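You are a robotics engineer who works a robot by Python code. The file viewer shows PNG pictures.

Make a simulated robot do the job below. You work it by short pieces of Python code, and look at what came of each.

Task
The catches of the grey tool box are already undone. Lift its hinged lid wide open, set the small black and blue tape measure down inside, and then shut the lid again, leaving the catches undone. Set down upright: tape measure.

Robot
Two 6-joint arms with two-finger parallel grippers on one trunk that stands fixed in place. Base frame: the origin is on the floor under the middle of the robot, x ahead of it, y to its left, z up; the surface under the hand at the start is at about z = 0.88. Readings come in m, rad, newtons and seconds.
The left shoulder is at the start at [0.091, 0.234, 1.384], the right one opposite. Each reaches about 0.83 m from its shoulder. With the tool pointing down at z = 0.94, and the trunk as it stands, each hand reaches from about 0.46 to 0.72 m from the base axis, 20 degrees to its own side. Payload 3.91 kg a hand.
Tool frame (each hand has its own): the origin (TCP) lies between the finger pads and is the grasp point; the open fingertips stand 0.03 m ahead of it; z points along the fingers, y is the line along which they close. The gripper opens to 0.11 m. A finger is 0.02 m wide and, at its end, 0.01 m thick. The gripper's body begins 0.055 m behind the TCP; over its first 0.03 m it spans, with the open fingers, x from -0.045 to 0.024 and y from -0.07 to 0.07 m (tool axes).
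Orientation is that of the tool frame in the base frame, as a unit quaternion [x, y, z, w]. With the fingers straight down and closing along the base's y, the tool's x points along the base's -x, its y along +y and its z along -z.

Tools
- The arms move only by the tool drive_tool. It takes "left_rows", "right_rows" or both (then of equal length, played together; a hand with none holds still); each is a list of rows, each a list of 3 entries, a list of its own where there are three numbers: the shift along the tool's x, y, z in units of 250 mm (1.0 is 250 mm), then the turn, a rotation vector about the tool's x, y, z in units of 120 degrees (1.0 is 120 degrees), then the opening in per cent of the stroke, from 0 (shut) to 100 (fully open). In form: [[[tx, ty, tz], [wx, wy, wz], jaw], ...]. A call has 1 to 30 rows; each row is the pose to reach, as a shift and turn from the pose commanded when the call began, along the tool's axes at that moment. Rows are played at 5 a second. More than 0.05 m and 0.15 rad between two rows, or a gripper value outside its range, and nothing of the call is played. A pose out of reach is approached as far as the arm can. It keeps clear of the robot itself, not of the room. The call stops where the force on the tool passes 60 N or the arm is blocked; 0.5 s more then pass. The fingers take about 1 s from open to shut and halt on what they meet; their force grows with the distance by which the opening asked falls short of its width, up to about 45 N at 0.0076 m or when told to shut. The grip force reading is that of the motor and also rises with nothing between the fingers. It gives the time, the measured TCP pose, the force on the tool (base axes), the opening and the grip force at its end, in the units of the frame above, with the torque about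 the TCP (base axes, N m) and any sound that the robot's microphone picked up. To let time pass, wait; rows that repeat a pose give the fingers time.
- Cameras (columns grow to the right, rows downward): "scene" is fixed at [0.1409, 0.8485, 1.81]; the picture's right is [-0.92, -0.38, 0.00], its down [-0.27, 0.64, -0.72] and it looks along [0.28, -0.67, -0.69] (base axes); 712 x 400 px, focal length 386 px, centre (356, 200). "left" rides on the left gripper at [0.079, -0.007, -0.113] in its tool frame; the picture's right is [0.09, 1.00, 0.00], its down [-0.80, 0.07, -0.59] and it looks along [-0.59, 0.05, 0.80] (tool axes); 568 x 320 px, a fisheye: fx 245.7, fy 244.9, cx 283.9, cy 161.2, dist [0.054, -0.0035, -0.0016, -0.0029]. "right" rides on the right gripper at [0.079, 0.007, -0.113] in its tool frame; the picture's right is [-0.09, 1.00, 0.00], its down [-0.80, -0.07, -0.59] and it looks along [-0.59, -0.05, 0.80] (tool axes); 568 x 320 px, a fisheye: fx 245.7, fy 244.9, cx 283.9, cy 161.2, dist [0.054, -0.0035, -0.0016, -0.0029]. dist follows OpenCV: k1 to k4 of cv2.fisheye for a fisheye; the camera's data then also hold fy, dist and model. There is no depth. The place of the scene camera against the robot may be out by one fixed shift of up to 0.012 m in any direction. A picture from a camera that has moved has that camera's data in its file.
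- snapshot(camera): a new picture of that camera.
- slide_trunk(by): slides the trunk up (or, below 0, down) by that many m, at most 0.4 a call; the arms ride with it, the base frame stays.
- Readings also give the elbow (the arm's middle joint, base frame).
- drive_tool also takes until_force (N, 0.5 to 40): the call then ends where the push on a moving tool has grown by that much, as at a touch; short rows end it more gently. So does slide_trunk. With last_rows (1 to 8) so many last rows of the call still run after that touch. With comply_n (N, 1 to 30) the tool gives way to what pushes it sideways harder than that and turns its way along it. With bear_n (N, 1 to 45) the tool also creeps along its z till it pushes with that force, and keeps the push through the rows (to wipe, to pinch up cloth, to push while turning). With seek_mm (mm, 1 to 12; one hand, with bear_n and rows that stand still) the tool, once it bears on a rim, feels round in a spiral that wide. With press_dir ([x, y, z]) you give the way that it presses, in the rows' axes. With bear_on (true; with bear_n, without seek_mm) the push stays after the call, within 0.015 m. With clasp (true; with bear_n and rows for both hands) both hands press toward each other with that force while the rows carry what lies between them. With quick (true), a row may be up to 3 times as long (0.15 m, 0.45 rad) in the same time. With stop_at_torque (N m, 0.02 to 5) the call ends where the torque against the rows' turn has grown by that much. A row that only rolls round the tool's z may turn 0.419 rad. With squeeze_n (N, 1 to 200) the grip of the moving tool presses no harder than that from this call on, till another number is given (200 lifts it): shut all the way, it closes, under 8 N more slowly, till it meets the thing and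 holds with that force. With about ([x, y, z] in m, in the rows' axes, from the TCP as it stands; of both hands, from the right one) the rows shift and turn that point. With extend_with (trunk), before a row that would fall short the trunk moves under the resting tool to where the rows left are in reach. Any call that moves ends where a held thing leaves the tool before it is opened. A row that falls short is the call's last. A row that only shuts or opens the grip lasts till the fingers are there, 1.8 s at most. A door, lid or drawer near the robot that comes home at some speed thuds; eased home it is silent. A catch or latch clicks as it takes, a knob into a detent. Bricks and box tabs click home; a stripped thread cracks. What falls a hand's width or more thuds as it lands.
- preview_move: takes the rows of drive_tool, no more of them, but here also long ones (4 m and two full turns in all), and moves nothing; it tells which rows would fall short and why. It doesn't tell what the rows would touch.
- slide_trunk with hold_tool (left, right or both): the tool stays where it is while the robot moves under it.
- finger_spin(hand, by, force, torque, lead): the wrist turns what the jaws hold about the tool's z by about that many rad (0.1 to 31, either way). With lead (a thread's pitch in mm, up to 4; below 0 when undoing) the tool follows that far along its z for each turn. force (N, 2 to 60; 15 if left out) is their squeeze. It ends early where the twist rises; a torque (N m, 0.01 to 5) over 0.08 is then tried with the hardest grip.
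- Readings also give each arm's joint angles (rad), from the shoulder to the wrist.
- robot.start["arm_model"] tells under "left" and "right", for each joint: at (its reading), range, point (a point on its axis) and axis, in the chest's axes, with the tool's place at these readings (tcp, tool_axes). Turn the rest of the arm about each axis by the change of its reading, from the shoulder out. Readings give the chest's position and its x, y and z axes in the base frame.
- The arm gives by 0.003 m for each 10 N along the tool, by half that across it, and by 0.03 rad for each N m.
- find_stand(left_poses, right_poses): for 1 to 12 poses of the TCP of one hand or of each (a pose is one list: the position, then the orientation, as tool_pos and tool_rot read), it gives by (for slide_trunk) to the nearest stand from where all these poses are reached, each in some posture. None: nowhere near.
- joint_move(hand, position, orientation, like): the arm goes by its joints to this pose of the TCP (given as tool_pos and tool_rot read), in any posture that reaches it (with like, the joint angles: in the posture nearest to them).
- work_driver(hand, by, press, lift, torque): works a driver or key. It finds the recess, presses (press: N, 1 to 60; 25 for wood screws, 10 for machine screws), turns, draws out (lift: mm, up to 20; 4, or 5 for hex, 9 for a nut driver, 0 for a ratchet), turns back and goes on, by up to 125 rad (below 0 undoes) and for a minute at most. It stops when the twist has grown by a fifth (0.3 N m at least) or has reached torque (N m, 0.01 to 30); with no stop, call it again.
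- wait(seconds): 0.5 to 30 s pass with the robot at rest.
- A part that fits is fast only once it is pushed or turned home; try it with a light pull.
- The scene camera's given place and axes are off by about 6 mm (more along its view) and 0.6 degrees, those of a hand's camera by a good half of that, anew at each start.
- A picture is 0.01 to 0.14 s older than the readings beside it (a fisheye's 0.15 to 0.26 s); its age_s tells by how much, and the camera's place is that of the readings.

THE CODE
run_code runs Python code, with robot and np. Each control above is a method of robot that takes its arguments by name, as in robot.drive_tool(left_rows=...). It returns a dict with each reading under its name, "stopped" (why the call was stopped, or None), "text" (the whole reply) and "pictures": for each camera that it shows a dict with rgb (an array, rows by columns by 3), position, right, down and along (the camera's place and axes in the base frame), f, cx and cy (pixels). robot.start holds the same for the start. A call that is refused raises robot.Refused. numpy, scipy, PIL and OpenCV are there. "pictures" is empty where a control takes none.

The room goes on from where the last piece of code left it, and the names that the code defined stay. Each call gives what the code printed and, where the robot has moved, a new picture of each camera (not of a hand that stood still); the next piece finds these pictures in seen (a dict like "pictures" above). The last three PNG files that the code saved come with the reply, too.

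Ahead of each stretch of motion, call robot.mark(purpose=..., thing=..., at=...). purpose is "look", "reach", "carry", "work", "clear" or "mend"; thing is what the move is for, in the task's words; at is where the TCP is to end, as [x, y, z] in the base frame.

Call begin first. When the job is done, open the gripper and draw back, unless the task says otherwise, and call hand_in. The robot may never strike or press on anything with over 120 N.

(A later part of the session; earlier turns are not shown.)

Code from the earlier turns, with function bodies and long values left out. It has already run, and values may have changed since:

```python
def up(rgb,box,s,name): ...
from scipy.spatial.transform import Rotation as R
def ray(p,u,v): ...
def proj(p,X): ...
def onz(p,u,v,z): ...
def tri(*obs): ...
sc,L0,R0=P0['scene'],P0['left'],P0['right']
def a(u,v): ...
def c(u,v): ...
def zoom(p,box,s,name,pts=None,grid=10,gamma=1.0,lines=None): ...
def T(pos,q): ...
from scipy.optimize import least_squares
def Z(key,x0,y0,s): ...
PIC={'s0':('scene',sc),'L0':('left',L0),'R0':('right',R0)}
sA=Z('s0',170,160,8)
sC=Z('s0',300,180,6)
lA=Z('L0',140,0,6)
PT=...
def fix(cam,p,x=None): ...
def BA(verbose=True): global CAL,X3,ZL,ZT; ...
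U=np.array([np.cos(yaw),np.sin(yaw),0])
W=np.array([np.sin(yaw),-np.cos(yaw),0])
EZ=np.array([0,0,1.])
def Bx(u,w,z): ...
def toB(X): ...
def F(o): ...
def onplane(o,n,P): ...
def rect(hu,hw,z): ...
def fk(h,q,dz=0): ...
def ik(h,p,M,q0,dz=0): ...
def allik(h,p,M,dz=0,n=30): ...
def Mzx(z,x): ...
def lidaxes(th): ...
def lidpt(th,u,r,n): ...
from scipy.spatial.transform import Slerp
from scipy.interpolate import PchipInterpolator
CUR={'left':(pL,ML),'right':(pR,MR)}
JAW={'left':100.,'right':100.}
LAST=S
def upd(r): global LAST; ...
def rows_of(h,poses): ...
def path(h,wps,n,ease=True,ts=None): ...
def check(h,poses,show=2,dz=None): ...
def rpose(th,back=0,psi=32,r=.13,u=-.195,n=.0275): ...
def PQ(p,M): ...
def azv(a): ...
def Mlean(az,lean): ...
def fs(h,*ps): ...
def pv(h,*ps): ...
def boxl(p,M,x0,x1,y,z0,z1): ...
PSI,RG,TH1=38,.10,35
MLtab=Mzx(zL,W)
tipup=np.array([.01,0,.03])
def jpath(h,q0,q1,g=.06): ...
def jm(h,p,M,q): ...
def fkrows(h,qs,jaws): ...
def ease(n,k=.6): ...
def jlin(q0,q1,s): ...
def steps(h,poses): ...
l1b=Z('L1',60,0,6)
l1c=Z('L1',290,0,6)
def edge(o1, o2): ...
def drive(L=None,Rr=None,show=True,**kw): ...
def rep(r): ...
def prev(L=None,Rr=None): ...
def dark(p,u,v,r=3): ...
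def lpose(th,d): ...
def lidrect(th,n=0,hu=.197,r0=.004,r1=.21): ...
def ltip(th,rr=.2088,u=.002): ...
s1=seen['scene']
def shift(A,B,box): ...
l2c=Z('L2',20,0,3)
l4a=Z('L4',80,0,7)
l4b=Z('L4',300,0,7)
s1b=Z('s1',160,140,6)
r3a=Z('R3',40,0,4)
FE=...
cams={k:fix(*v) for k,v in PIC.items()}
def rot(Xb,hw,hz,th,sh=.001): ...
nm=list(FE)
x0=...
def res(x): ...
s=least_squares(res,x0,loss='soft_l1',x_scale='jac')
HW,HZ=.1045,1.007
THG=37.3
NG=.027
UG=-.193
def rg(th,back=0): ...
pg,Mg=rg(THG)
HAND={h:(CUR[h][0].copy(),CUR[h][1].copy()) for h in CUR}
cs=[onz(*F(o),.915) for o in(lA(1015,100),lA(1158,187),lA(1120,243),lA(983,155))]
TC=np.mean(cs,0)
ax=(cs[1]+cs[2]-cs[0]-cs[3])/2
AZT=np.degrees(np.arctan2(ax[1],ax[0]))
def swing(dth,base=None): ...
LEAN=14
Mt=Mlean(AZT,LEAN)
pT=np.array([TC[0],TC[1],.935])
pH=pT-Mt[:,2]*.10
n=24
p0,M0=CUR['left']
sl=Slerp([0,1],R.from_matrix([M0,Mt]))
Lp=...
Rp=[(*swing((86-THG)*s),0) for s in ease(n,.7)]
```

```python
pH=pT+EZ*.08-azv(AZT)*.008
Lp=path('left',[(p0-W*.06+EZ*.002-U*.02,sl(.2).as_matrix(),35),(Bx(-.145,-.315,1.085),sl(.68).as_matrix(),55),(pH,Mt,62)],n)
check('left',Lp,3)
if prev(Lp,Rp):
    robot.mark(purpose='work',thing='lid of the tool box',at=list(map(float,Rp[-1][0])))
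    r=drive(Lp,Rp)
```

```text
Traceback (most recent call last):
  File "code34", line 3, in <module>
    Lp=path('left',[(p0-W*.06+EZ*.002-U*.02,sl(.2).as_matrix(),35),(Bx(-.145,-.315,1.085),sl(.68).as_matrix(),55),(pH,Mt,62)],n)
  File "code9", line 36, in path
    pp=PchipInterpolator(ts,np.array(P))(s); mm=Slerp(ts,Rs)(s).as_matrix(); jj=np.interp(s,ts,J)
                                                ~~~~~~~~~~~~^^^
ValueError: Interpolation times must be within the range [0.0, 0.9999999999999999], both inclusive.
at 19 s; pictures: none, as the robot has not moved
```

```python
def path(h,wps,n,k=.5):
    P=[CUR[h][0]]+[w[0] for w in wps]; Ms=[CUR[h][1]]+[w[1] for w in wps]; J=[JAW[h]]+[w[2] for w in wps]
    Rs=R.from_matrix(Ms)
    d=[max(np.linalg.norm(P[i+1]-P[i])/.05,(Rs[i].inv()*Rs[i+1]).magnitude()/.15,1e-3) for i in range(len(wps))]
    ts=np.r_[0,np.cumsum(d)]/sum(d); ts[-1]=1.
    s=np.clip(ease(n,k),0,1)
    return list(zip(PchipInterpolator(ts,np.array(P))(s),Slerp(ts,Rs)(s).as_matrix(),np.interp(s,ts,J)))
n=24
Lp=path('left',[(p0-W*.06+EZ*.002-U*.02,sl(.2).as_matrix(),35),(Bx(-.145,-.315,1.085),sl(.68).as_matrix(),55),(pH,Mt,62)],n)
check('left',Lp,3)
if prev(Lp,Rp):
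    robot.mark(purpose='work',thing='lid of the tool box',at=list(map(float,Rp[-1][0])))
    r=drive(Lp,Rp)
```

```text
0 tcp [-0.003 -0.096  1.142] q [ 0.48  0.72  1.52 -1.91  1.32 -0.6 ] e 0.000 wr [-0.01 -0.24  1.27] el [-0.19 -0.44  1.16]
3 tcp [-0.01  -0.125  1.143] q [ 0.39  0.79  1.67 -1.98  1.3  -0.32] e 0.000 wr [-0.03 -0.26  1.28] el [-0.2  -0.47  1.16]
6 tcp [-0.03  -0.164  1.143] q [ 0.28  0.87  1.86 -2.09  1.31  0.05] e 0.000 wr [-0.07 -0.28  1.29] el [-0.21 -0.51  1.17]
9 tcp [-0.066 -0.213  1.13 ] q [ 0.12  0.95  2.07 -2.21  1.35  0.47] e 0.000 wr [-0.12 -0.31  1.28] el [-0.22 -0.56  1.18]
12 tcp [-0.111 -0.269  1.106] q [-0.06  1.02  2.26 -2.34  1.42  0.88] e 0.000 wr [-0.18 -0.34  1.27] el [-0.25 -0.61  1.2 ]
15 tcp [-0.151 -0.324  1.081] q [-0.23  1.05  2.37 -2.43  1.5   1.21] e 0.000 wr [-0.22 -0.36  1.25] el [-0.28 -0.64  1.21]
18 tcp [-0.183 -0.374  1.054] q [-0.39  1.05  2.41 -2.49  1.54  1.45] e 0.000 wr [-0.24 -0.39  1.23] el [-0.31 -0.67  1.22]
21 tcp [-0.208 -0.416  1.028] q [-0.52  1.04  2.4  -2.53  1.54  1.61] e 0.000 wr [-0.26 -0.41  1.21] el [-0.33 -0.69  1.23]
23 tcp [-0.219 -0.435  1.015] q [-0.57  1.03  2.39 -2.54  1.53  1.68] e 0.000 wr [-0.26 -0.42  1.2 ] el [-0.35 -0.7   1.23]
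max step [0.025 0.103]
every row is in reach
t 25.3 stopped: None chest [0.0036, 0.0021, 1.3825]
left B [-0.2213 -0.4323  1.0111] F(u,w,z) [-0.4 -0.4 -0.6] T [-0.01 -0.01  0.02] gap 0.0679 grip 0.1 q [-0.572, 0.991, 0.0, 2.393, -2.564, 1.548, 1.67]
right B [-0.1907  0.1247  1.1107] F(u,w,z) [-0.8  2.   3. ] T [ 0.   -0.03 -0.29] gap 0.0549 grip 20.6 q [0.627, -0.22, 0.0, 0.611, 2.555, -1.122, 0.452]
   left joints allow a turn about the tool's z of: [4.538, -1.222]
   right joints allow a turn about the tool's z of: [2.443, -3.316]
at 25 s; pictures: scene, right, left
```

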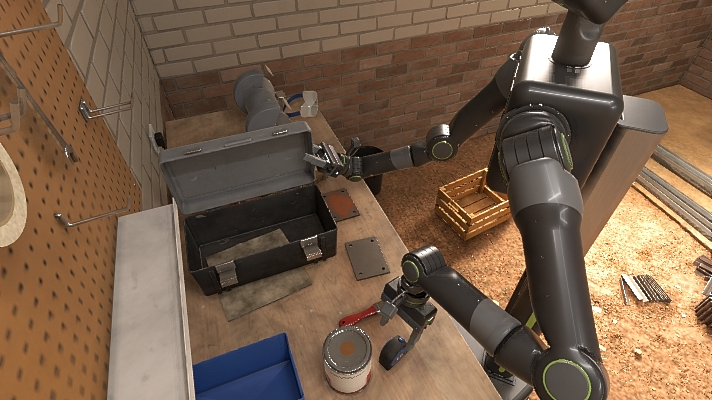

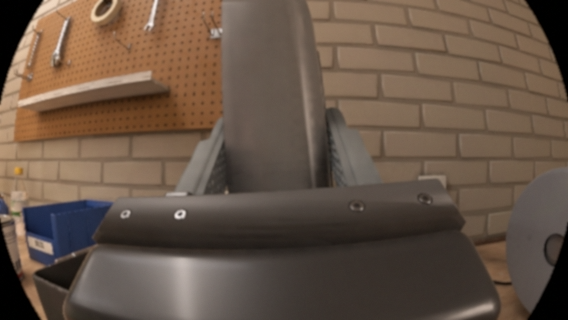

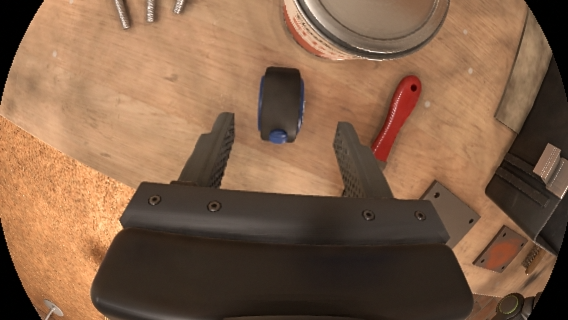

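```python
s2=seen['scene']; L5=seen['left']; PIC['L5']=('left',L5); L5f=fix('left',L5)
print('box shift px',shift(sc,s2,(200,272,244,300)),shift(sc,s2,(296,236,340,266)))
Rp=[(*swing(t-THG),0) for t in(88,90.5,93,95.5,98,100)]
if prev(None,Rp):
    robot.mark(purpose='work',thing='lid of the tool box',at=list(map(float,Rp[-1][0])))
    r=drive(None,Rp,until_force=4,stop_at_torque=.35)
a_=azv(AZT); b_=np.cross(EZ,a_)
def tl(z,c=TC,a_=a_,b_=b_): return [np.array([c[0],c[1],z])+a_*sa*.0355+b_*sb*.014 for sa,sb in((-1,-1),(1,-1),(1,1),(-1,1),(-1,-1))]
zoom(L5f,(210,40,360,170),8,'a.png',gamma=.6,lines=[tl(ZT),tl(.92)],pts=[X3['btn']])
```

```text
box shift px (array([-0.0758, -0.1432], dtype=float32), 0.991) (array([0.0858, 0.1062], dtype=float32), 0.949)
every row is in reach
t 26.1 stopped: stopped in row 2 (right hand): the force on the tool changed by as much as was asked; the commanded pose now lies on the row's line, as far along as the tool got chest [0.0041, 0.0026, 1.3825]
left B [-0.2211 -0.4324  1.0111] F(u,w,z) [ 0.8  1.1 -0.4] T [-0.02 -0.04  0.  ] gap 0.0679 grip 0.1 q [-0.572, 0.991, 0.0, 2.395, -2.566, 1.55, 1.67]
right B [-0.1909  0.1251  1.1105] F(u,w,z) [-1.7  0.7  1.3] T [ 0.01 -0.04  0.06] gap 0.0549 grip 20.0 q [0.62, -0.22, 0.0, 0.625, 2.55, -1.114, 0.461]
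   right joints allow a turn about the tool's z of: [2.443, -3.316]
   stopped in row 2 (right hand): the force on the tool changed by as much as was asked; the commanded pose now lies on the row's line, as far along as the tool got
at 26 s; pictures: scene, a.png
```

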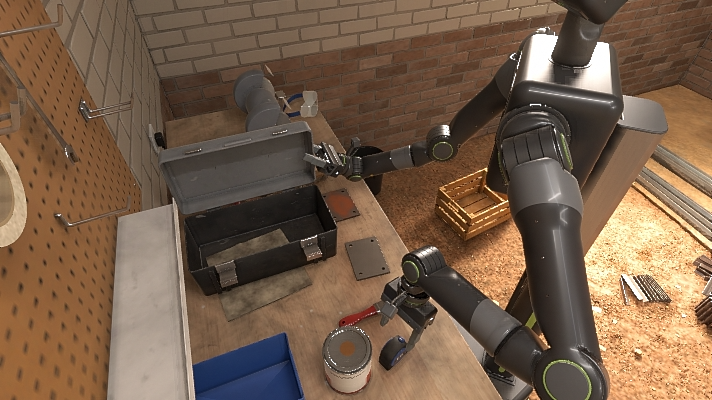

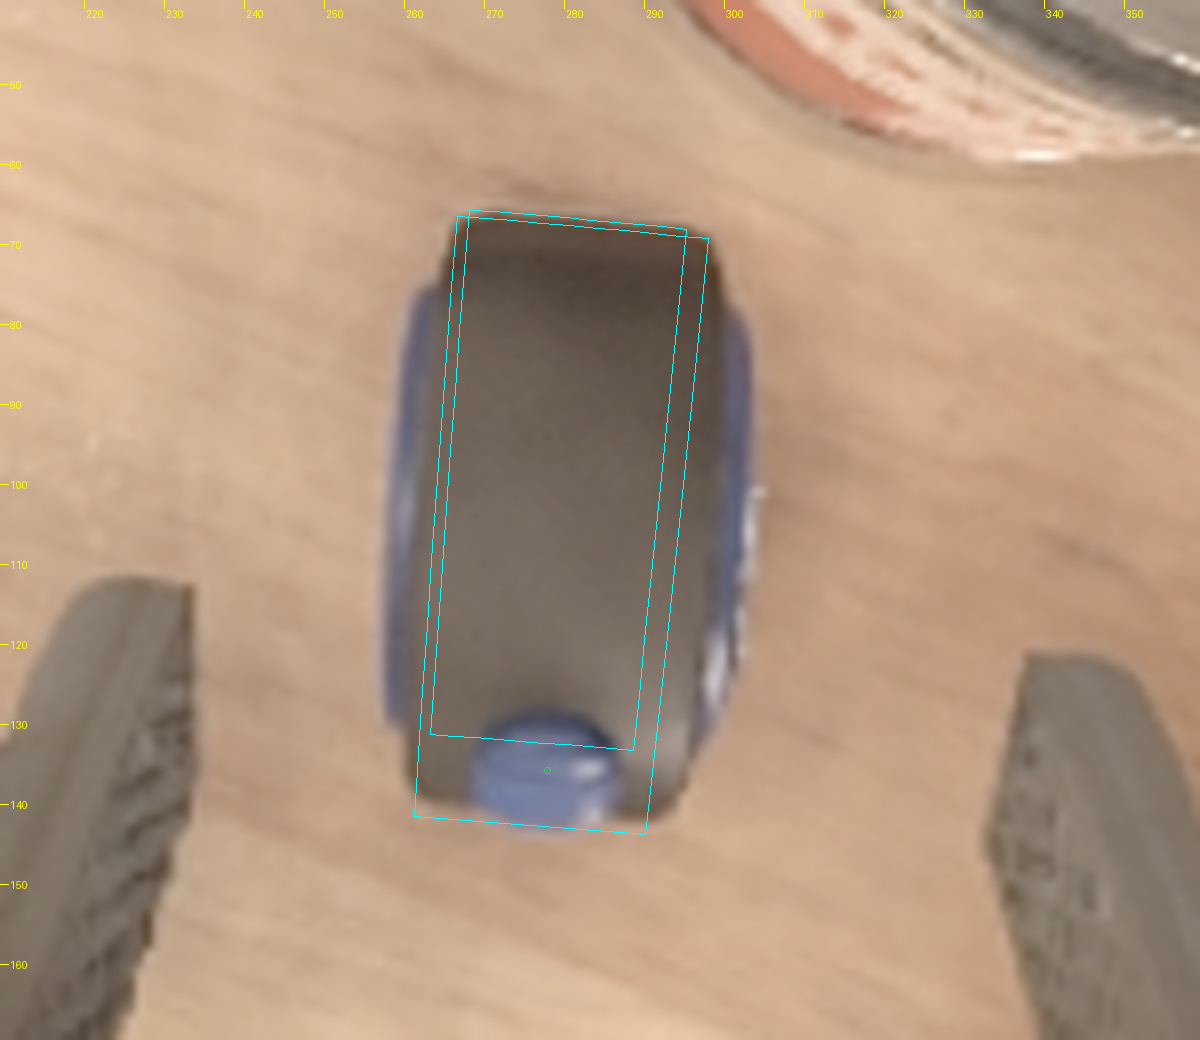

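```python
def lidang():
    return THG+np.degrees(R.from_matrix(CUR['right'][1]@HAND['right'][1].T).as_rotvec()@(-U if np.cross(-W,EZ)@U<0 else U))
print(lidang())
s3=seen['scene']; s3f=fix('scene',s3); th=lidang()
zoom(s3f,(150,110,360,310),6,'a.png',gamma=.6,lines=[lidrect(th,-.001,r0=.002,r1=.206),lidrect(th,.054,.185,.015,.19)[1:3],rect(.197,.102,1.005)])
```

```text
86.39810955353394
at 26 s; pictures: a.png
```

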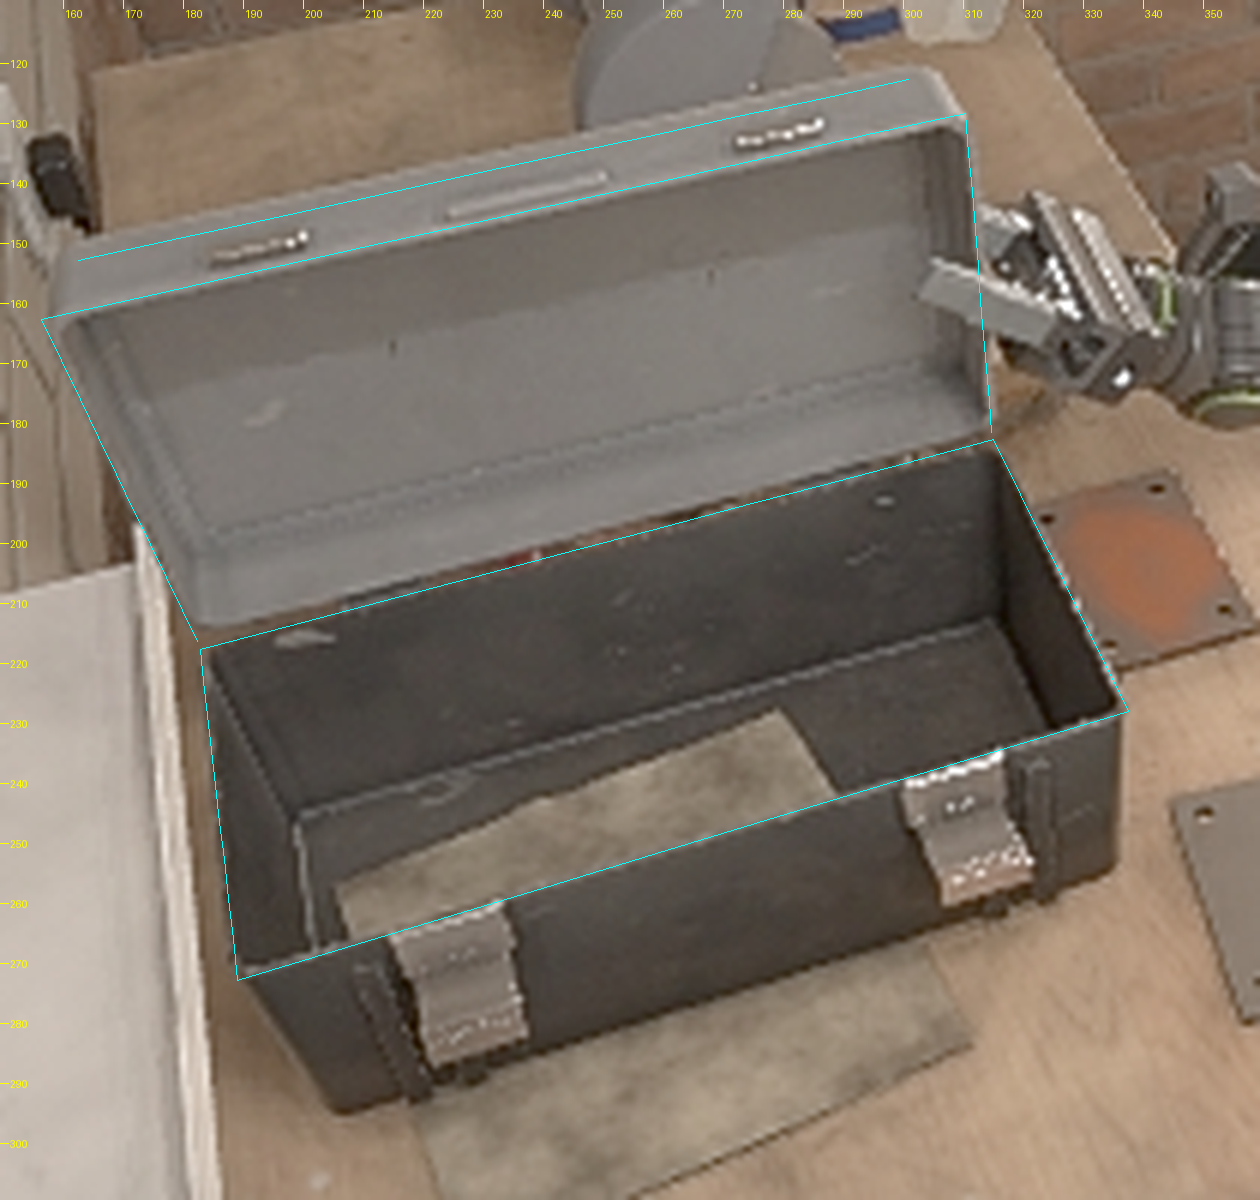

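```python
Rp=[(*swing(t-THG),0) for t in(88,90.5,93,95.5,98,100,101.5)]
if prev(None,Rp):
    r=drive(None,Rp,until_force=9)
print(lidang())
print('box shift px',shift(sc,robot.snapshot(camera='scene')['pictures']['scene'],(200,272,244,300)))
```

```text
every row is in reach
t 28.0 stopped: None chest [0.004, 0.0029, 1.3806]
left B [-0.2216 -0.4325  1.0111] F(u,w,z) [-0.1 -0.9 -0.3] T [-0.01 -0.02  0.02] gap 0.0679 grip 0.0 q [-0.576, 0.993, 0.0, 2.395, -2.566, 1.548, 1.672]
right B [-0.1934  0.1489  1.1014] F(u,w,z) [-0.9  3.1 -0.4] T [ 0.03 -0.23 -0.26] gap 0.0549 grip 19.8 q [0.604, -0.23, 0.0, 0.623, 2.709, -1.038, 0.572]
   right joints allow a turn about the tool's z of: [2.443, -3.491]
101.33068556536023
box shift px (array([-0.1942,  0.0218], dtype=float32), 0.986)
at 28 s; pictures: scene, right
```

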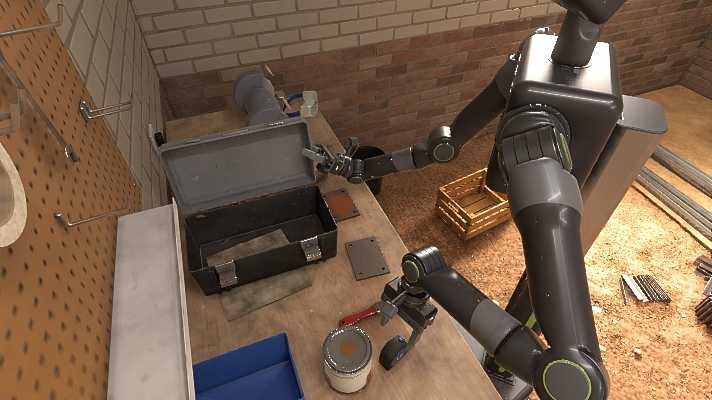

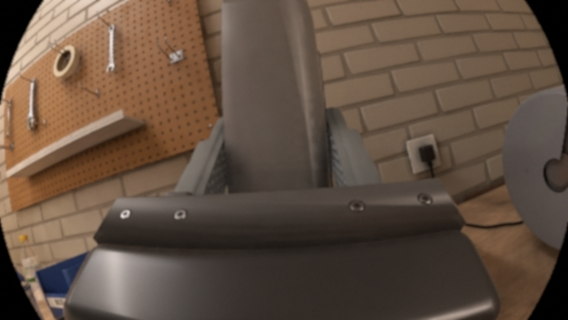

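```python
l5a=Z('L5',210,40,8)
eL=[onz(*F(l5a(*q)),.93) for q in((408,310),(385,700))]; eR=[onz(*F(l5a(*q)),.93) for q in((750,350),(722,710))]
mid=[(eL[i]+eR[i])/2 for i in(0,1)]; print(mid,np.linalg.norm(eL[0]-eR[0]),np.degrees(np.arctan2(*(mid[0]-mid[1])[[1,0]])))
lat=np.mean([(m-TC)@b_ for m in mid]); print('lateral',lat)
pT=TC+b_*lat; pT[2]=.928
Lp=path('left',[(pT,Mt,62)],8)+[(pT,Mt,0)]
check('left',Lp,4)
if prev(Lp):
    robot.mark(purpose='reach',thing='tape measure',at=list(map(float,pT)))
    r=drive(Lp,squeeze_n=20)
```

```text
[array([0.2416, 0.4637, 0.93  ]), array([0.2243, 0.4251, 0.93  ])] 0.03690573234034391 65.96935820205897
lateral -0.0008167824527676632
0 tcp [-0.221 -0.433  1.004] q [-0.56  0.96  2.37 -2.58  1.55  1.63] e 0.000 wr [-0.26 -0.42  1.19] el [-0.36 -0.69  1.21]
4 tcp [-0.215 -0.436  0.957] q [-0.55  0.79  2.23 -2.7   1.5   1.46] e 0.000 wr [-0.26 -0.42  1.14] el [-0.4  -0.67  1.17]
8 tcp [-0.212 -0.437  0.928] q [-0.53  0.7   2.14 -2.75  1.45  1.38] e 0.000 wr [-0.25 -0.42  1.11] el [-0.42 -0.66  1.15]
max step [0.013 0.001]
every row is in reach
t 32.5 stopped: None chest [0.0031, 0.0012, 1.3816]
left B [-0.2112 -0.4371  0.9288] F(u,w,z) [-0.6 -0.1 -0.3] T [-0.08 -0.09  0.  ] gap 0.032 grip 18.1 q [-0.543, 0.709, 0.0, 2.143, -2.751, 1.44, 1.384]
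right B [-0.1934  0.1492  1.1013] F(u,w,z) [-0.3  2.4 -0.5] T [ 0.04 -0.1  -0.27] gap 0.0549 grip 20.1 q [0.606, -0.23, 0.0, 0.621, 2.709, -1.038, 0.572]
   left joints allow a turn about the tool's z of: [4.363, -1.571]
at 32 s; pictures: scene, left
```

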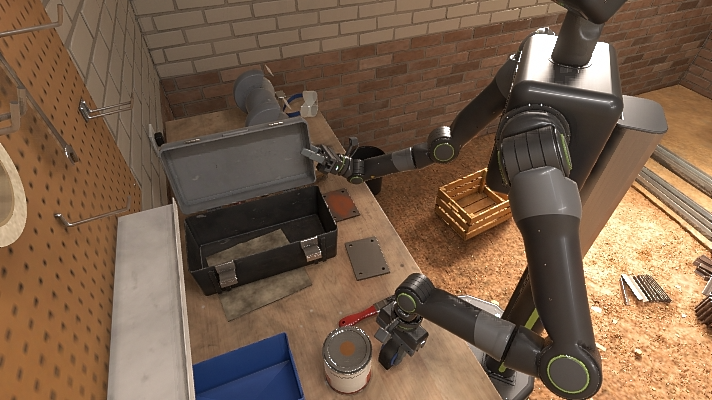

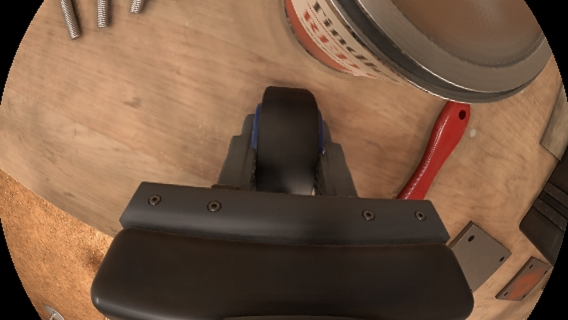

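```python
pG,MG=CUR['left'][0].copy(),CUR['left'][1].copy(); L6=seen['left']
def Yaw(d): return R.from_rotvec(EZ*np.radians(d)).as_matrix()@MG
DY=-120; PU,PW=-.078,.003
wps=[(pG+EZ*.065-azv(AZT)*.004,Yaw(-6),0),(Bx(-.175,-.33,1.055),Yaw(-42),0),(Bx(-.115,-.17,1.09),Yaw(-88),0),(Bx(PU,PW-.03,1.08),Yaw(DY+3),0),(Bx(PU,PW,1.02),Yaw(DY),0),(Bx(PU,PW,pG[2]+.016),Yaw(DY),0)]
Lp=path('left',wps,30,k=.45)
check('left',Lp,2)
if prev(Lp):
    robot.mark(purpose='carry',thing='tape measure',at=list(map(float,Bx(PU,PW,pG[2]+.002))))
    r=drive(Lp)
```

```text
0 tcp [-0.212 -0.438  0.949] q [-0.55  0.78  2.2  -2.7   1.46  1.41] e 0.000 wr [-0.26 -0.42  1.13] el [-0.4  -0.67  1.17]
2 tcp [-0.215 -0.436  0.989] q [-0.58  0.94  2.31 -2.6   1.47  1.49] e 0.000 wr [-0.26 -0.43  1.17] el [-0.37 -0.69  1.21]
4 tcp [-0.214 -0.427  1.012] q [-0.58  1.04  2.37 -2.53  1.45  1.45] e 0.000 wr [-0.26 -0.42  1.2 ] el [-0.35 -0.7   1.23]
6 tcp [-0.204 -0.4    1.031] q [-0.48  1.05  2.39 -2.47  1.5   1.31] e 0.000 wr [-0.25 -0.4   1.22] el [-0.33 -0.68  1.23]
8 tcp [-0.187 -0.361  1.045] q [-0.31  0.98  2.37 -2.42  1.63  1.1 ] e 0.000 wr [-0.23 -0.37  1.23] el [-0.31 -0.65  1.19]
10 tcp [-0.172 -0.322  1.058] q [-0.16  0.89  2.33 -2.39  1.74  0.86] e 0.000 wr [-0.21 -0.34  1.24] el [-0.29 -0.61  1.16]
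12 tcp [-0.157 -0.285  1.07 ] q [-0.01  0.81  2.27 -2.37  1.83  0.63] e 0.000 wr [-0.19 -0.31  1.25] el [-0.27 -0.57  1.14]
14 tcp [-0.142 -0.245  1.081] q [ 0.13  0.72  2.18 -2.37  1.91  0.39] e 0.000 wr [-0.17 -0.28  1.27] el [-0.26 -0.52  1.12]
16 tcp [-0.126 -0.201  1.088] q [ 0.26  0.61  2.06 -2.4   1.97  0.13] e 0.000 wr [-0.15 -0.24  1.27] el [-0.25 -0.46  1.11]
18 tcp [-0.11  -0.153  1.09 ] q [ 0.39  0.5   1.91 -2.46  1.99 -0.14] e 0.000 wr [-0.12 -0.2   1.27] el [-0.24 -0.4   1.11]
20 tcp [-0.092 -0.092  1.088] q [ 0.53  0.39  1.69 -2.56  1.98 -0.4 ] e 0.000 wr [-0.1  -0.14  1.27] el [-0.24 -0.34  1.12]
22 tcp [-0.08  -0.04   1.082] q [ 0.66  0.31  1.47 -2.63  1.92 -0.63] e 0.000 wr [-0.08 -0.09  1.27] el [-0.24 -0.29  1.13]
24 tcp [-0.078 -0.006  1.055] q [ 0.7   0.24  1.3  -2.69  1.82 -0.77] e 0.000 wr [-0.07 -0.05  1.24] el [-0.24 -0.26  1.14]
26 tcp [-0.078  0.003  1.003] q [ 0.69  0.2   1.16 -2.73  1.68 -0.84] e 0.000 wr [-0.07 -0.04  1.19] el [-0.26 -0.26  1.13]
28 tcp [-0.078  0.003  0.962] q [ 0.67  0.19  1.05 -2.75  1.56 -0.89] e 0.000 wr [-0.07 -0.04  1.15] el [-0.26 -0.26  1.13]
29 tcp [-0.078  0.003  0.945] q [ 0.67  0.18  1.   -2.75  1.51 -0.9 ] e 0.000 wr [-0.07 -0.04  1.13] el [-0.26 -0.26  1.13]
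max step [0.032 0.104]
every row is in reach
t 39.6 stopped: None chest [0.0056, 0.0003, 1.3812]
left B [-0.0754  0.0026  0.941 ] F(u,w,z) [-1.3  0.1 -3.5] T [-0.03 -0.01  0.04] gap 0.032 grip 18.9 q [0.651, 0.182, 0.0, 1.025, -2.761, 1.515, -0.895]
right B [-0.1952  0.1502  1.1005] F(u,w,z) [-4.8  1.8  1.9] T [ 0.2  -0.21 -0.25] gap 0.0549 grip 20.2 q [0.593, -0.234, 0.0, 0.644, 2.7, -1.026, 0.579]
   left joints allow a turn about the tool's z of: [2.094, -3.84]
at 40 s; pictures: scene, left
```

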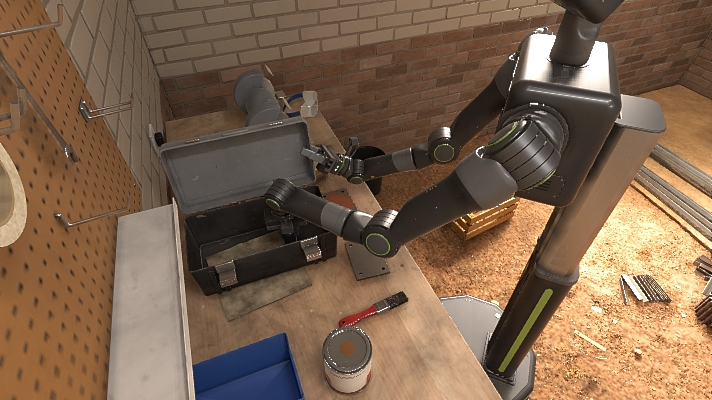

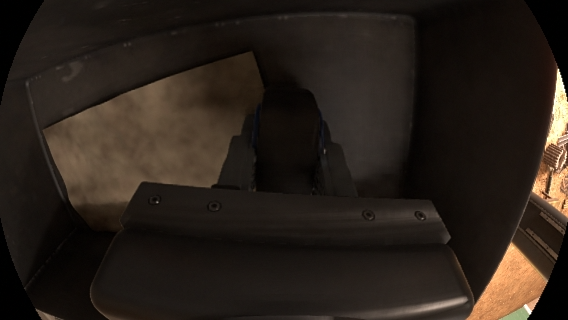

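```python
p0=CUR['left'][0].copy()
print('tilt now',np.degrees(R.from_matrix(CUR['left'][1]@Yaw(DY).T).as_rotvec()))
Lp=[(p0-EZ*d,Yaw(DY),0) for d in(.003,.0055,.0075,.009,.0105,.012,.0135,.015,.0165)]
r=drive(Lp,until_force=4)
print('tilt now',np.degrees(R.from_matrix(CUR['left'][1]@Yaw(DY).T).as_rotvec()))
```

```text
tilt now [0.3541 0.1052 0.4177]
t 41.5 stopped: stopped in row 7 (left hand): the force on the tool changed by as much as was asked; the commanded pose now lies on the row's line, as far along as the tool got chest [0.0059, 0.0004, 1.3811]
left B [-0.0764  0.0038  0.9348] F(u,w,z) [-0.4  0.2  0.1] T [ 0.04  0.04 -0.03] gap 0.032 grip 18.7 q [0.646, 0.18, 0.0, 1.012, -2.754, 1.496, -0.911]
right B [-0.1952  0.1505  1.1003] F(u,w,z) [-1.3  2.4 -0.3] T [ 0.1  -0.01  0.04] gap 0.0549 grip 20.0 q [0.592, -0.236, 0.0, 0.649, 2.7, -1.023, 0.583]
   left joints allow a turn about the tool's z of: [2.094, -3.84]
   stopped in row 7 (left hand): the force on the tool changed by as much as was asked; the commanded pose now lies on the row's line, as far along as the tool got
tilt now [-0.025  -0.0007 -0.1671]
at 41 s; pictures: scene, left
```

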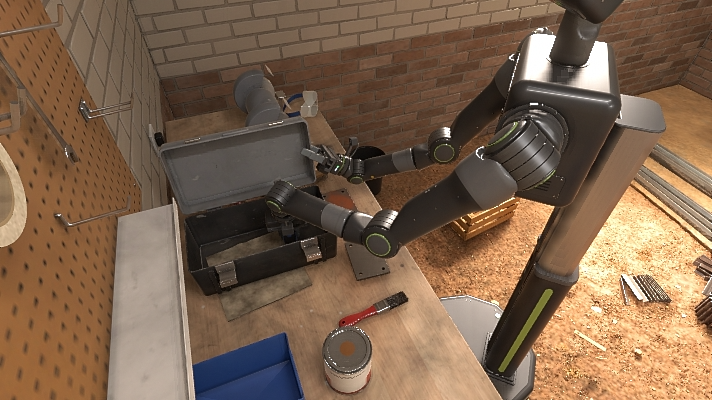

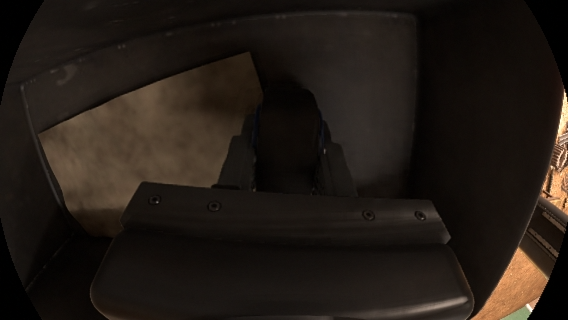

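```python
r=upd(robot.wait(seconds=.5)); rep(r)
zoom(seen['left'],(180,30,420,210),6,'a.png',gamma=.4)
```

```text
t 42.0 stopped: None chest [0.006, 0.0005, 1.3812]
left B [-0.0764  0.0038  0.9349] F(u,w,z) [0.9 0.5 0.2] T [ 0.04  0.01 -0.03] gap 0.032 grip 18.1 q [0.646, 0.18, 0.0, 1.012, -2.754, 1.496, -0.911]
right B [-0.1952  0.1505  1.1003] F(u,w,z) [-1.6  2.  -0.8] T [ 0.07  0.06 -0.02] gap 0.0549 grip 19.4 q [0.592, -0.236, 0.0, 0.649, 2.7, -1.023, 0.583]
at 42 s; pictures: scene, a.png
```

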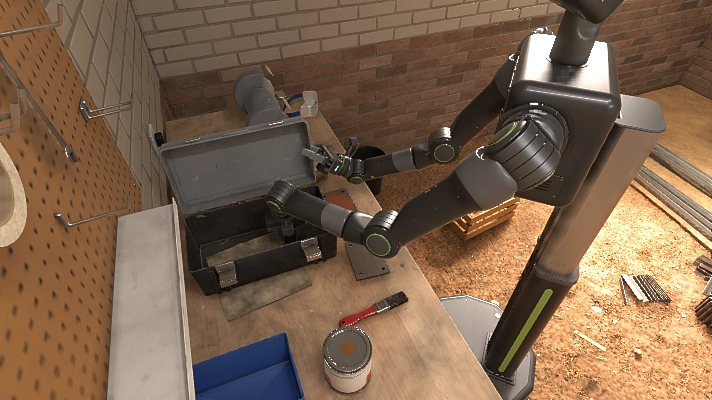

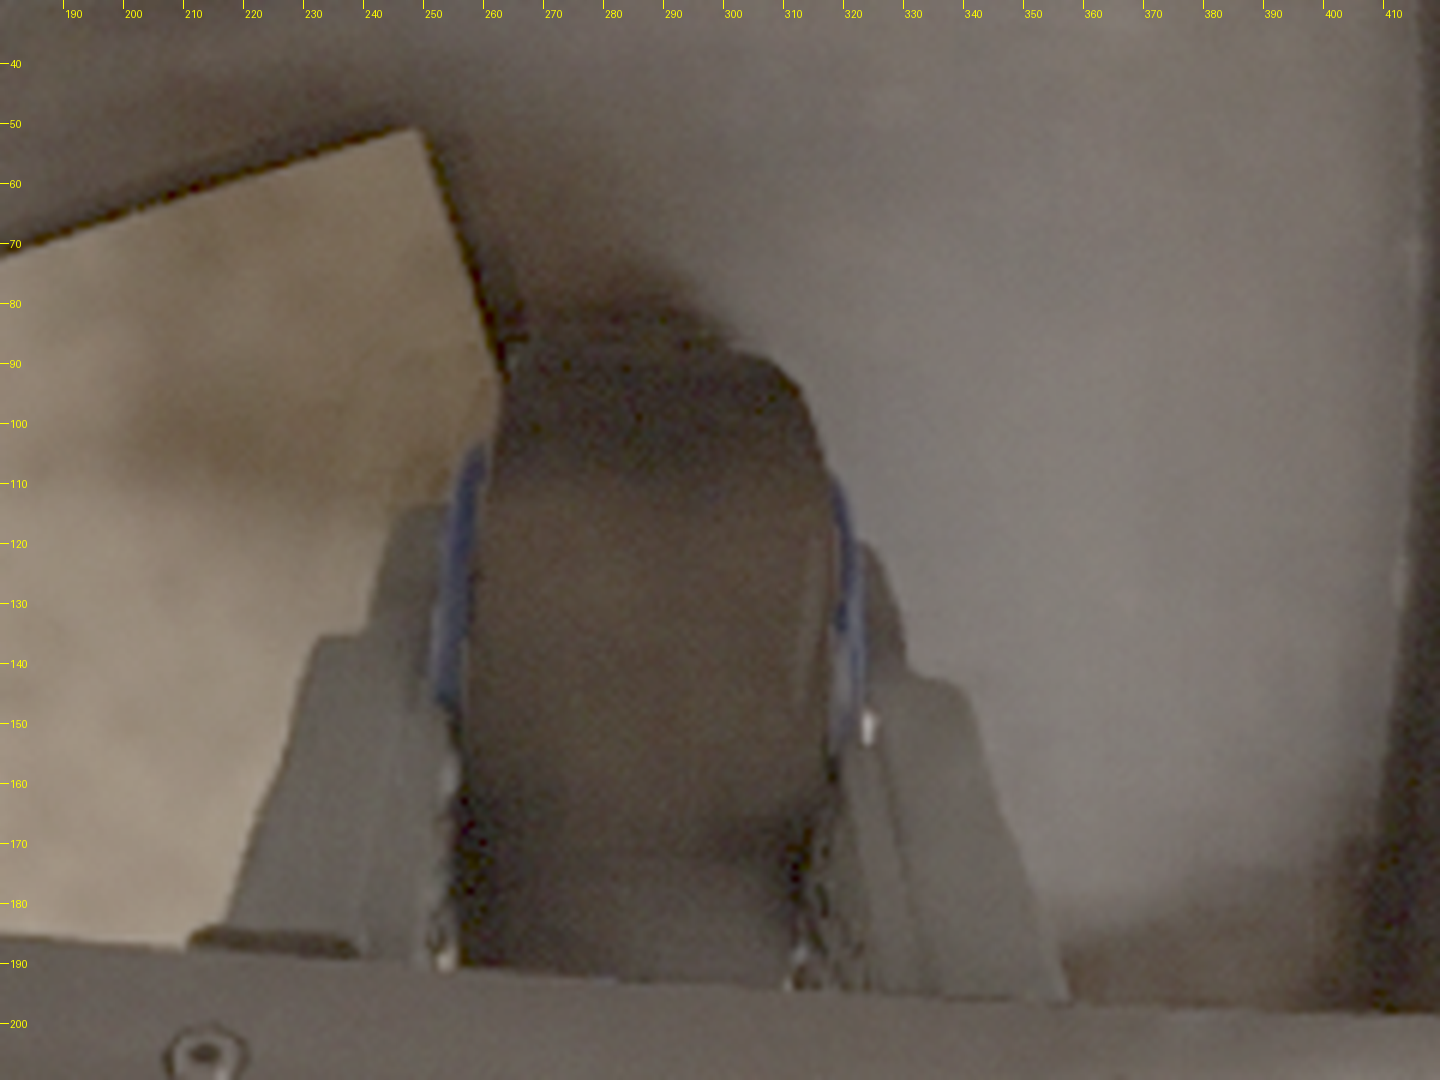

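```python
p0,M0=CUR['left'][0].copy(),CUR['left'][1].copy()
Lp=[(p0,M0,52)]+[(p0+EZ*.115*s-W*.015*s*s,M0,52) for s in ease(9,.6)]
if prev(Lp):
    robot.mark(purpose='clear',thing='tape measure',at=list(map(float,Lp[-1][0])))
    r=drive(Lp)
zoom(r['pictures']['left'],(150,0,450,210),5,'a.png',gamma=.45)
zoom(r['pictures']['scene'],(230,160,350,270),9,'b.png',gamma=.5)
```

```text
every row is in reach
t 44.9 stopped: None chest [0.0059, 0.0007, 1.3812]
left B [-0.0767 -0.0145  1.0506] F(u,w,z) [1.1 0.6 0. ] T [ 0.01 -0.01  0.01] gap 0.0568 grip 0.1 q [0.681, 0.258, 0.0, 1.335, -2.667, 1.834, -0.789]
right B [-0.1952  0.1503  1.1004] F(u,w,z) [-2.   1.1 -2.1] T [0.09 0.04 0.02] gap 0.0547 grip 20.1 q [0.592, -0.234, 0.0, 0.648, 2.7, -1.025, 0.583]
   left joints allow a turn about the tool's z of: [2.094, -3.665]
Traceback (most recent call last):
  File "code43", line 7, in <module>
    zoom(r['pictures']['left'],(150,0,450,210),5,'a.png',gamma=.45)
         ~~~~~~~~~~~~~^^^^^^^^
KeyError: 'left'
at 45 s; pictures: scene, left
```

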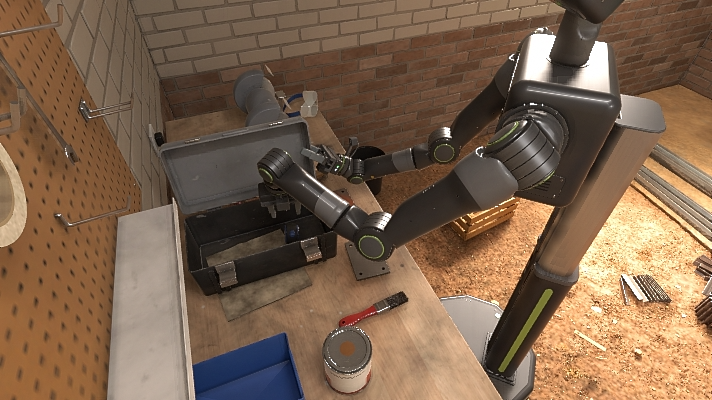

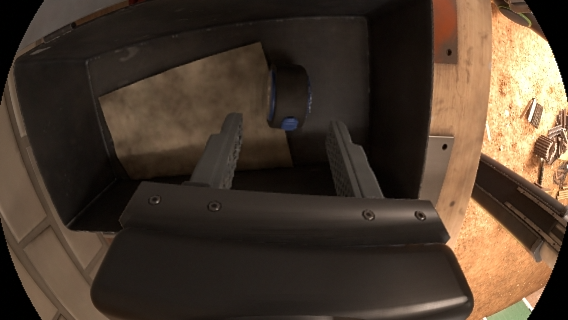

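```python
s4_=seen['scene']; L7=seen['left']; L7f=fix('left',L7)
print('box shift px',shift(sc,s4_,(200,272,244,300)),shift(sc,s4_,(296,240,338,266)),'vs handover',shift(s1,s4_,(200,272,244,300)))
zoom(L7f,(0,0,500,240),3,'a.png',gamma=.45,grid=20,lines=[rect(.197,.102,1.005)])
def lfin(th,rr,nn=-.001,u=0): return lidpt(th,u,rr,nn)-MLtab@tipup
n=28; nl=16
pC=lfin(THG,.195,-.0045)
p0,M0=CUR['left']; sl=Slerp([0,1],R.from_matrix([M0,MLtab]))
Lp=path('left',[(Bx(-.04,-.06,1.10),sl(.5).as_matrix(),40),(pC,MLtab,28)],nl); Lp+=[Lp[-1]]*(n-nl)
th0=lidang(); ths=[th0]*4+[th0+(THG-th0)*s for s in ease(n-4,.8)]
Rp=[(*swing(t-THG),0) for t in ths]
Rp=[(CUR['right'][0]*(1-k)+p*k+ (p-swing(th0-THG)[0])*(1-k),M,j) for (p,M,j),k in zip(Rp,np.clip((np.arange(n)-3)/10,0,1))]
pts=[np.array(v) for v in([.01,0,.03],[.024,0,-.055],[.024,0,-.11],[.1,0,-.095],[.1,0,-.135],[.065,0,-.095])]
for i in range(0,n,2):
    p,M,_=Lp[i]; er,en=lidaxes(ths[i]); H=Bx(0,HW,HZ); ds=[]
    for v in pts:
        X=p+M@v-H; rr,nn=X@er,X@en; ds.append(np.hypot(max(rr-.213,0,-rr),max(-nn,nn-.075,0)))
    print(i,round(ths[i]),np.round(ds,3))
check('left',Lp[:nl],5); print(steps('right',Rp)); prev(Lp,Rp)
```

```text
box shift px (array([-0.3595,  0.0854], dtype=float32), 0.983) (array([0.1664, 1.0834], dtype=float32), 0.953) vs handover (array([-0.3212,  0.388 ], dtype=float32), 0.948)
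0 102 [0.108 0.134 0.159 0.086 0.104 0.116]
2 102 [0.12  0.151 0.179 0.107 0.127 0.136]
4 101 [0.133 0.169 0.2   0.129 0.152 0.158]
6 98 [0.144 0.183 0.215 0.146 0.17  0.174]
8 93 [0.149 0.189 0.223 0.154 0.183 0.181]
10 88 [0.147 0.186 0.219 0.154 0.187 0.178]
12 81 [0.136 0.172 0.207 0.149 0.185 0.168]
14 73 [0.119 0.151 0.189 0.139 0.177 0.154]
16 66 [0.097 0.125 0.167 0.125 0.165 0.135]
18 59 [0.075 0.1   0.146 0.115 0.155 0.118]
20 52 [0.053 0.081 0.131 0.113 0.153 0.109]
22 46 [0.033 0.07  0.123 0.11  0.15  0.108]
24 41 [0.018 0.066 0.121 0.105 0.145 0.105]
26 38 [0.007 0.066 0.121 0.102 0.142 0.103]
0 tcp [-0.074 -0.019  1.055] q [ 0.68  0.28  1.33 -2.64  1.82 -0.78] e 0.000 wr [-0.06 -0.07  1.24] el [-0.24 -0.28  1.14]
5 tcp [-0.051 -0.048  1.087] q [ 0.61  0.43  1.45 -2.37  1.72 -0.7 ] e 0.000 wr [-0.04 -0.13  1.26] el [-0.22 -0.33  1.14]
10 tcp [-0.023 -0.073  1.117] q [ 0.54  0.6   1.5  -2.09  1.5  -0.65] e 0.000 wr [-0.02 -0.19  1.27] el [-0.2  -0.39  1.15]
15 tcp [ 0.    -0.082  1.134] q [ 0.51  0.68  1.47 -1.92  1.32 -0.68] e 0.000 wr [ 0.   -0.22  1.26] el [-0.19 -0.42  1.16]
max step [0.011 0.048]
[0.007 0.066]
every row is in reach
at 45 s; pictures: scene, a.png
```

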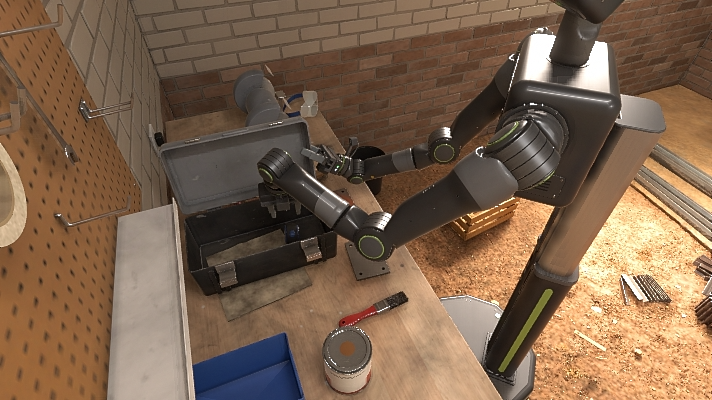

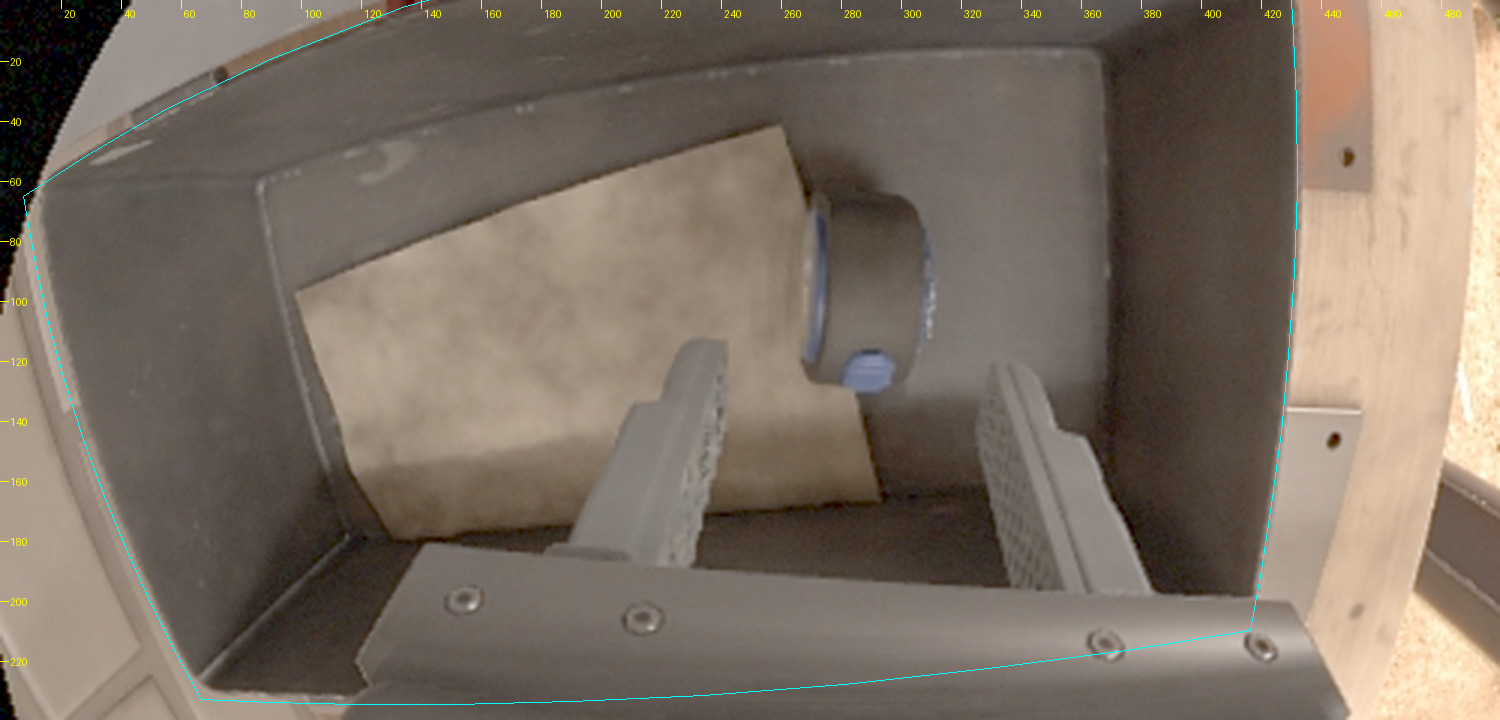

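```python
robot.mark(purpose='work',thing='lid of the tool box',at=list(map(float,Rp[-1][0])))
r=drive(Lp,Rp); print(lidang())
```

```text
t 51.3 stopped: None chest [0.0069, 0.0016, 1.3817]
left B [ 0.0002 -0.0808  1.1349] F(u,w,z) [ 1.1 -0.6 -0.1] T [ 0.01  0.   -0.03] gap 0.0311 grip 0.0 q [0.496, 0.691, 0.0, 1.497, -1.923, 1.325, -0.654]
right B [-0.1901  0.0386  1.0899] F(u,w,z) [-1.5 -0.8 -7. ] T [0.16 0.06 0.01] gap 0.0547 grip 20.1 q [0.562, -0.239, 0.0, 0.806, 1.927, -1.187, 0.117]
   left joints allow a turn about the tool's z of: [2.269, -3.665]
   right joints allow a turn about the tool's z of: [2.793, -2.967]
37.50660411344961
at 51 s; pictures: scene, right, left
```

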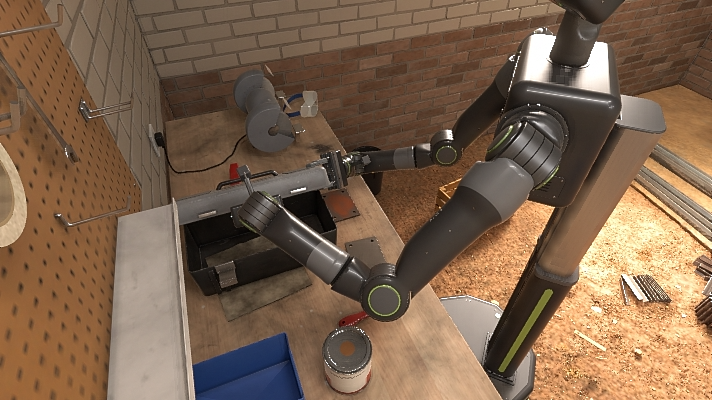

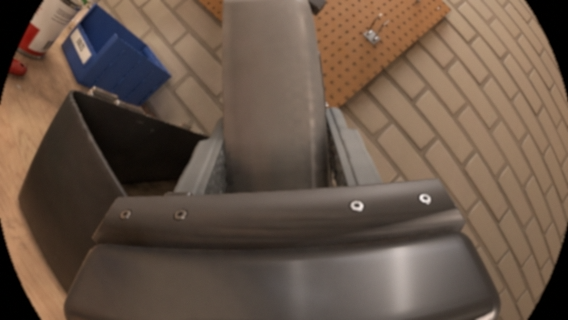

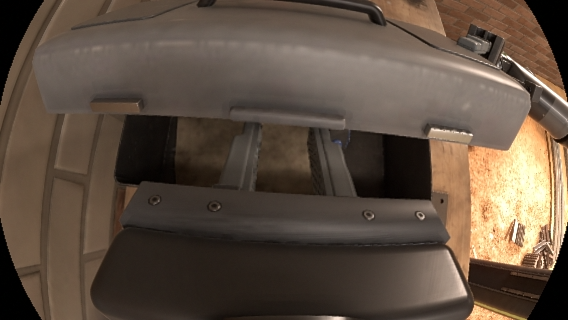

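```python
er,en=lidaxes(THG); p0,M0=CUR['left'][0].copy(),CUR['left'][1].copy(); pr,Mr=CUR['right'][0].copy(),CUR['right'][1].copy()
Lp=[(p0+en*.002,MLtab,28),(p0+en*.004,MLtab,28)]
Rp=[(pr,Mr,0),(pr,Mr,0),(pr,Mr,82)]+[(pr-Mr[:,2]*.085*s,Mr,82) for s in ease(7,.6)]
Lp+=[Lp[-1]]*(len(Rp)-2)
if prev(Lp,Rp):
    robot.mark(purpose='clear',thing='lid of the tool box',at=list(map(float,Rp[-1][0])))
    r=drive(Lp,Rp)
```

```text
every row is in reach
t 54.3 stopped: None chest [0.0056, 0.0021, 1.3815]
left B [ 0.0018 -0.0789  1.1365] F(u,w,z) [-0.3 -1.  -1.4] T [ 0.03  0.03 -0.03] gap 0.0311 grip 0.1 q [0.501, 0.688, 0.0, 1.497, -1.93, 1.325, -0.654]
right B [-0.2588  0.0785  1.0569] F(u,w,z) [ 0.4 -1.3 -0.8] T [-0.    0.01 -0.01] gap 0.0898 grip 0.0 q [0.449, -0.124, 0.0, 0.901, 1.965, -1.295, 0.147]
   left joints allow a turn about the tool's z of: [2.269, -3.665]
   right joints allow a turn about the tool's z of: [2.793, -3.142]
at 54 s; pictures: scene, right
```

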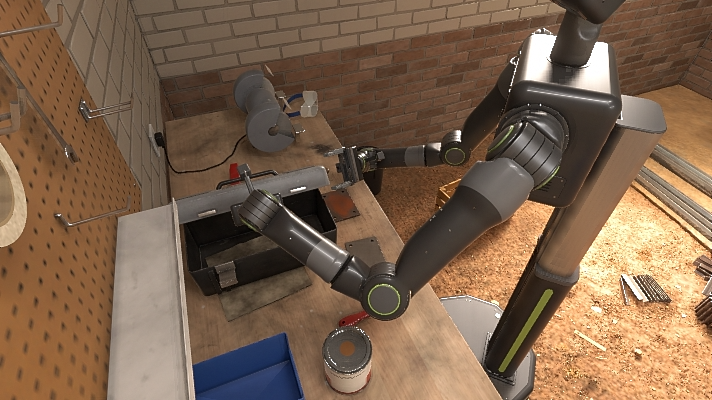

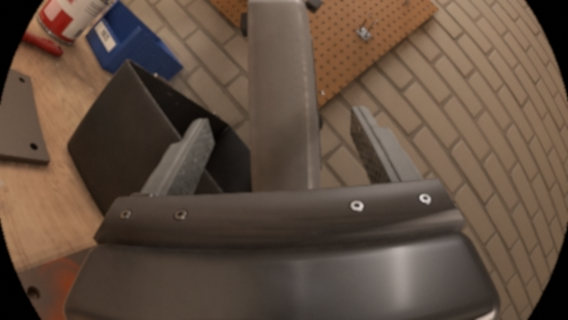

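```python
tip=toB(CUR['left'][0]+CUR['left'][1]@tipup); r0=np.hypot(tip[1]-HW,tip[2]-HZ); a0=np.degrees(np.arctan2(tip[2]-HZ,HW-tip[1])); print(tip,r0,a0)
n=14
Lp=[(lfin(a0+(6.5-a0)*s,r0+(.2035-r0)*s,0),MLtab,28) for s in ease(n,.7)]
pr,Mr=CUR['right']
Rp=path('right',[(Bx(-.32,.11,1.12),Mr,100)],n)
if prev(Lp,Rp):
    robot.mark(purpose='work',thing='lid of the tool box',at=list(map(float,Bx(0,-.1055,.998)-MLtab@tipup)))
    r=drive(Lp,Rp)
print(toB(CUR['left'][0]+CUR['left'][1]@tipup))
```

```text
[ 0.0019 -0.0499  1.1239] 0.19366411114894624 37.125952875341994
every row is in reach
t 57.6 stopped: None chest [0.0052, 0.0024, 1.3815]
left B [-0.0031 -0.1279  1.0411] F(u,w,z) [ 1.3 -1.3 -2. ] T [0.08 0.   0.01] gap 0.0311 grip 0.1 q [0.326, 0.677, 0.0, 1.41, -1.861, 1.176, -0.874]
right B [-0.3189  0.1101  1.121 ] F(u,w,z) [ 0.7 -0.8  0.2] T [ 0.01 -0.02  0.02] gap 0.1098 grip 0.1 q [0.316, -0.024, 0.0, 1.328, 1.937, -1.255, 0.476]
   left joints allow a turn about the tool's z of: [2.094, -3.84]
   right joints allow a turn about the tool's z of: [2.443, -3.316]
[-0.0031 -0.0989  1.0284]
at 58 s; pictures: scene, right, left
```

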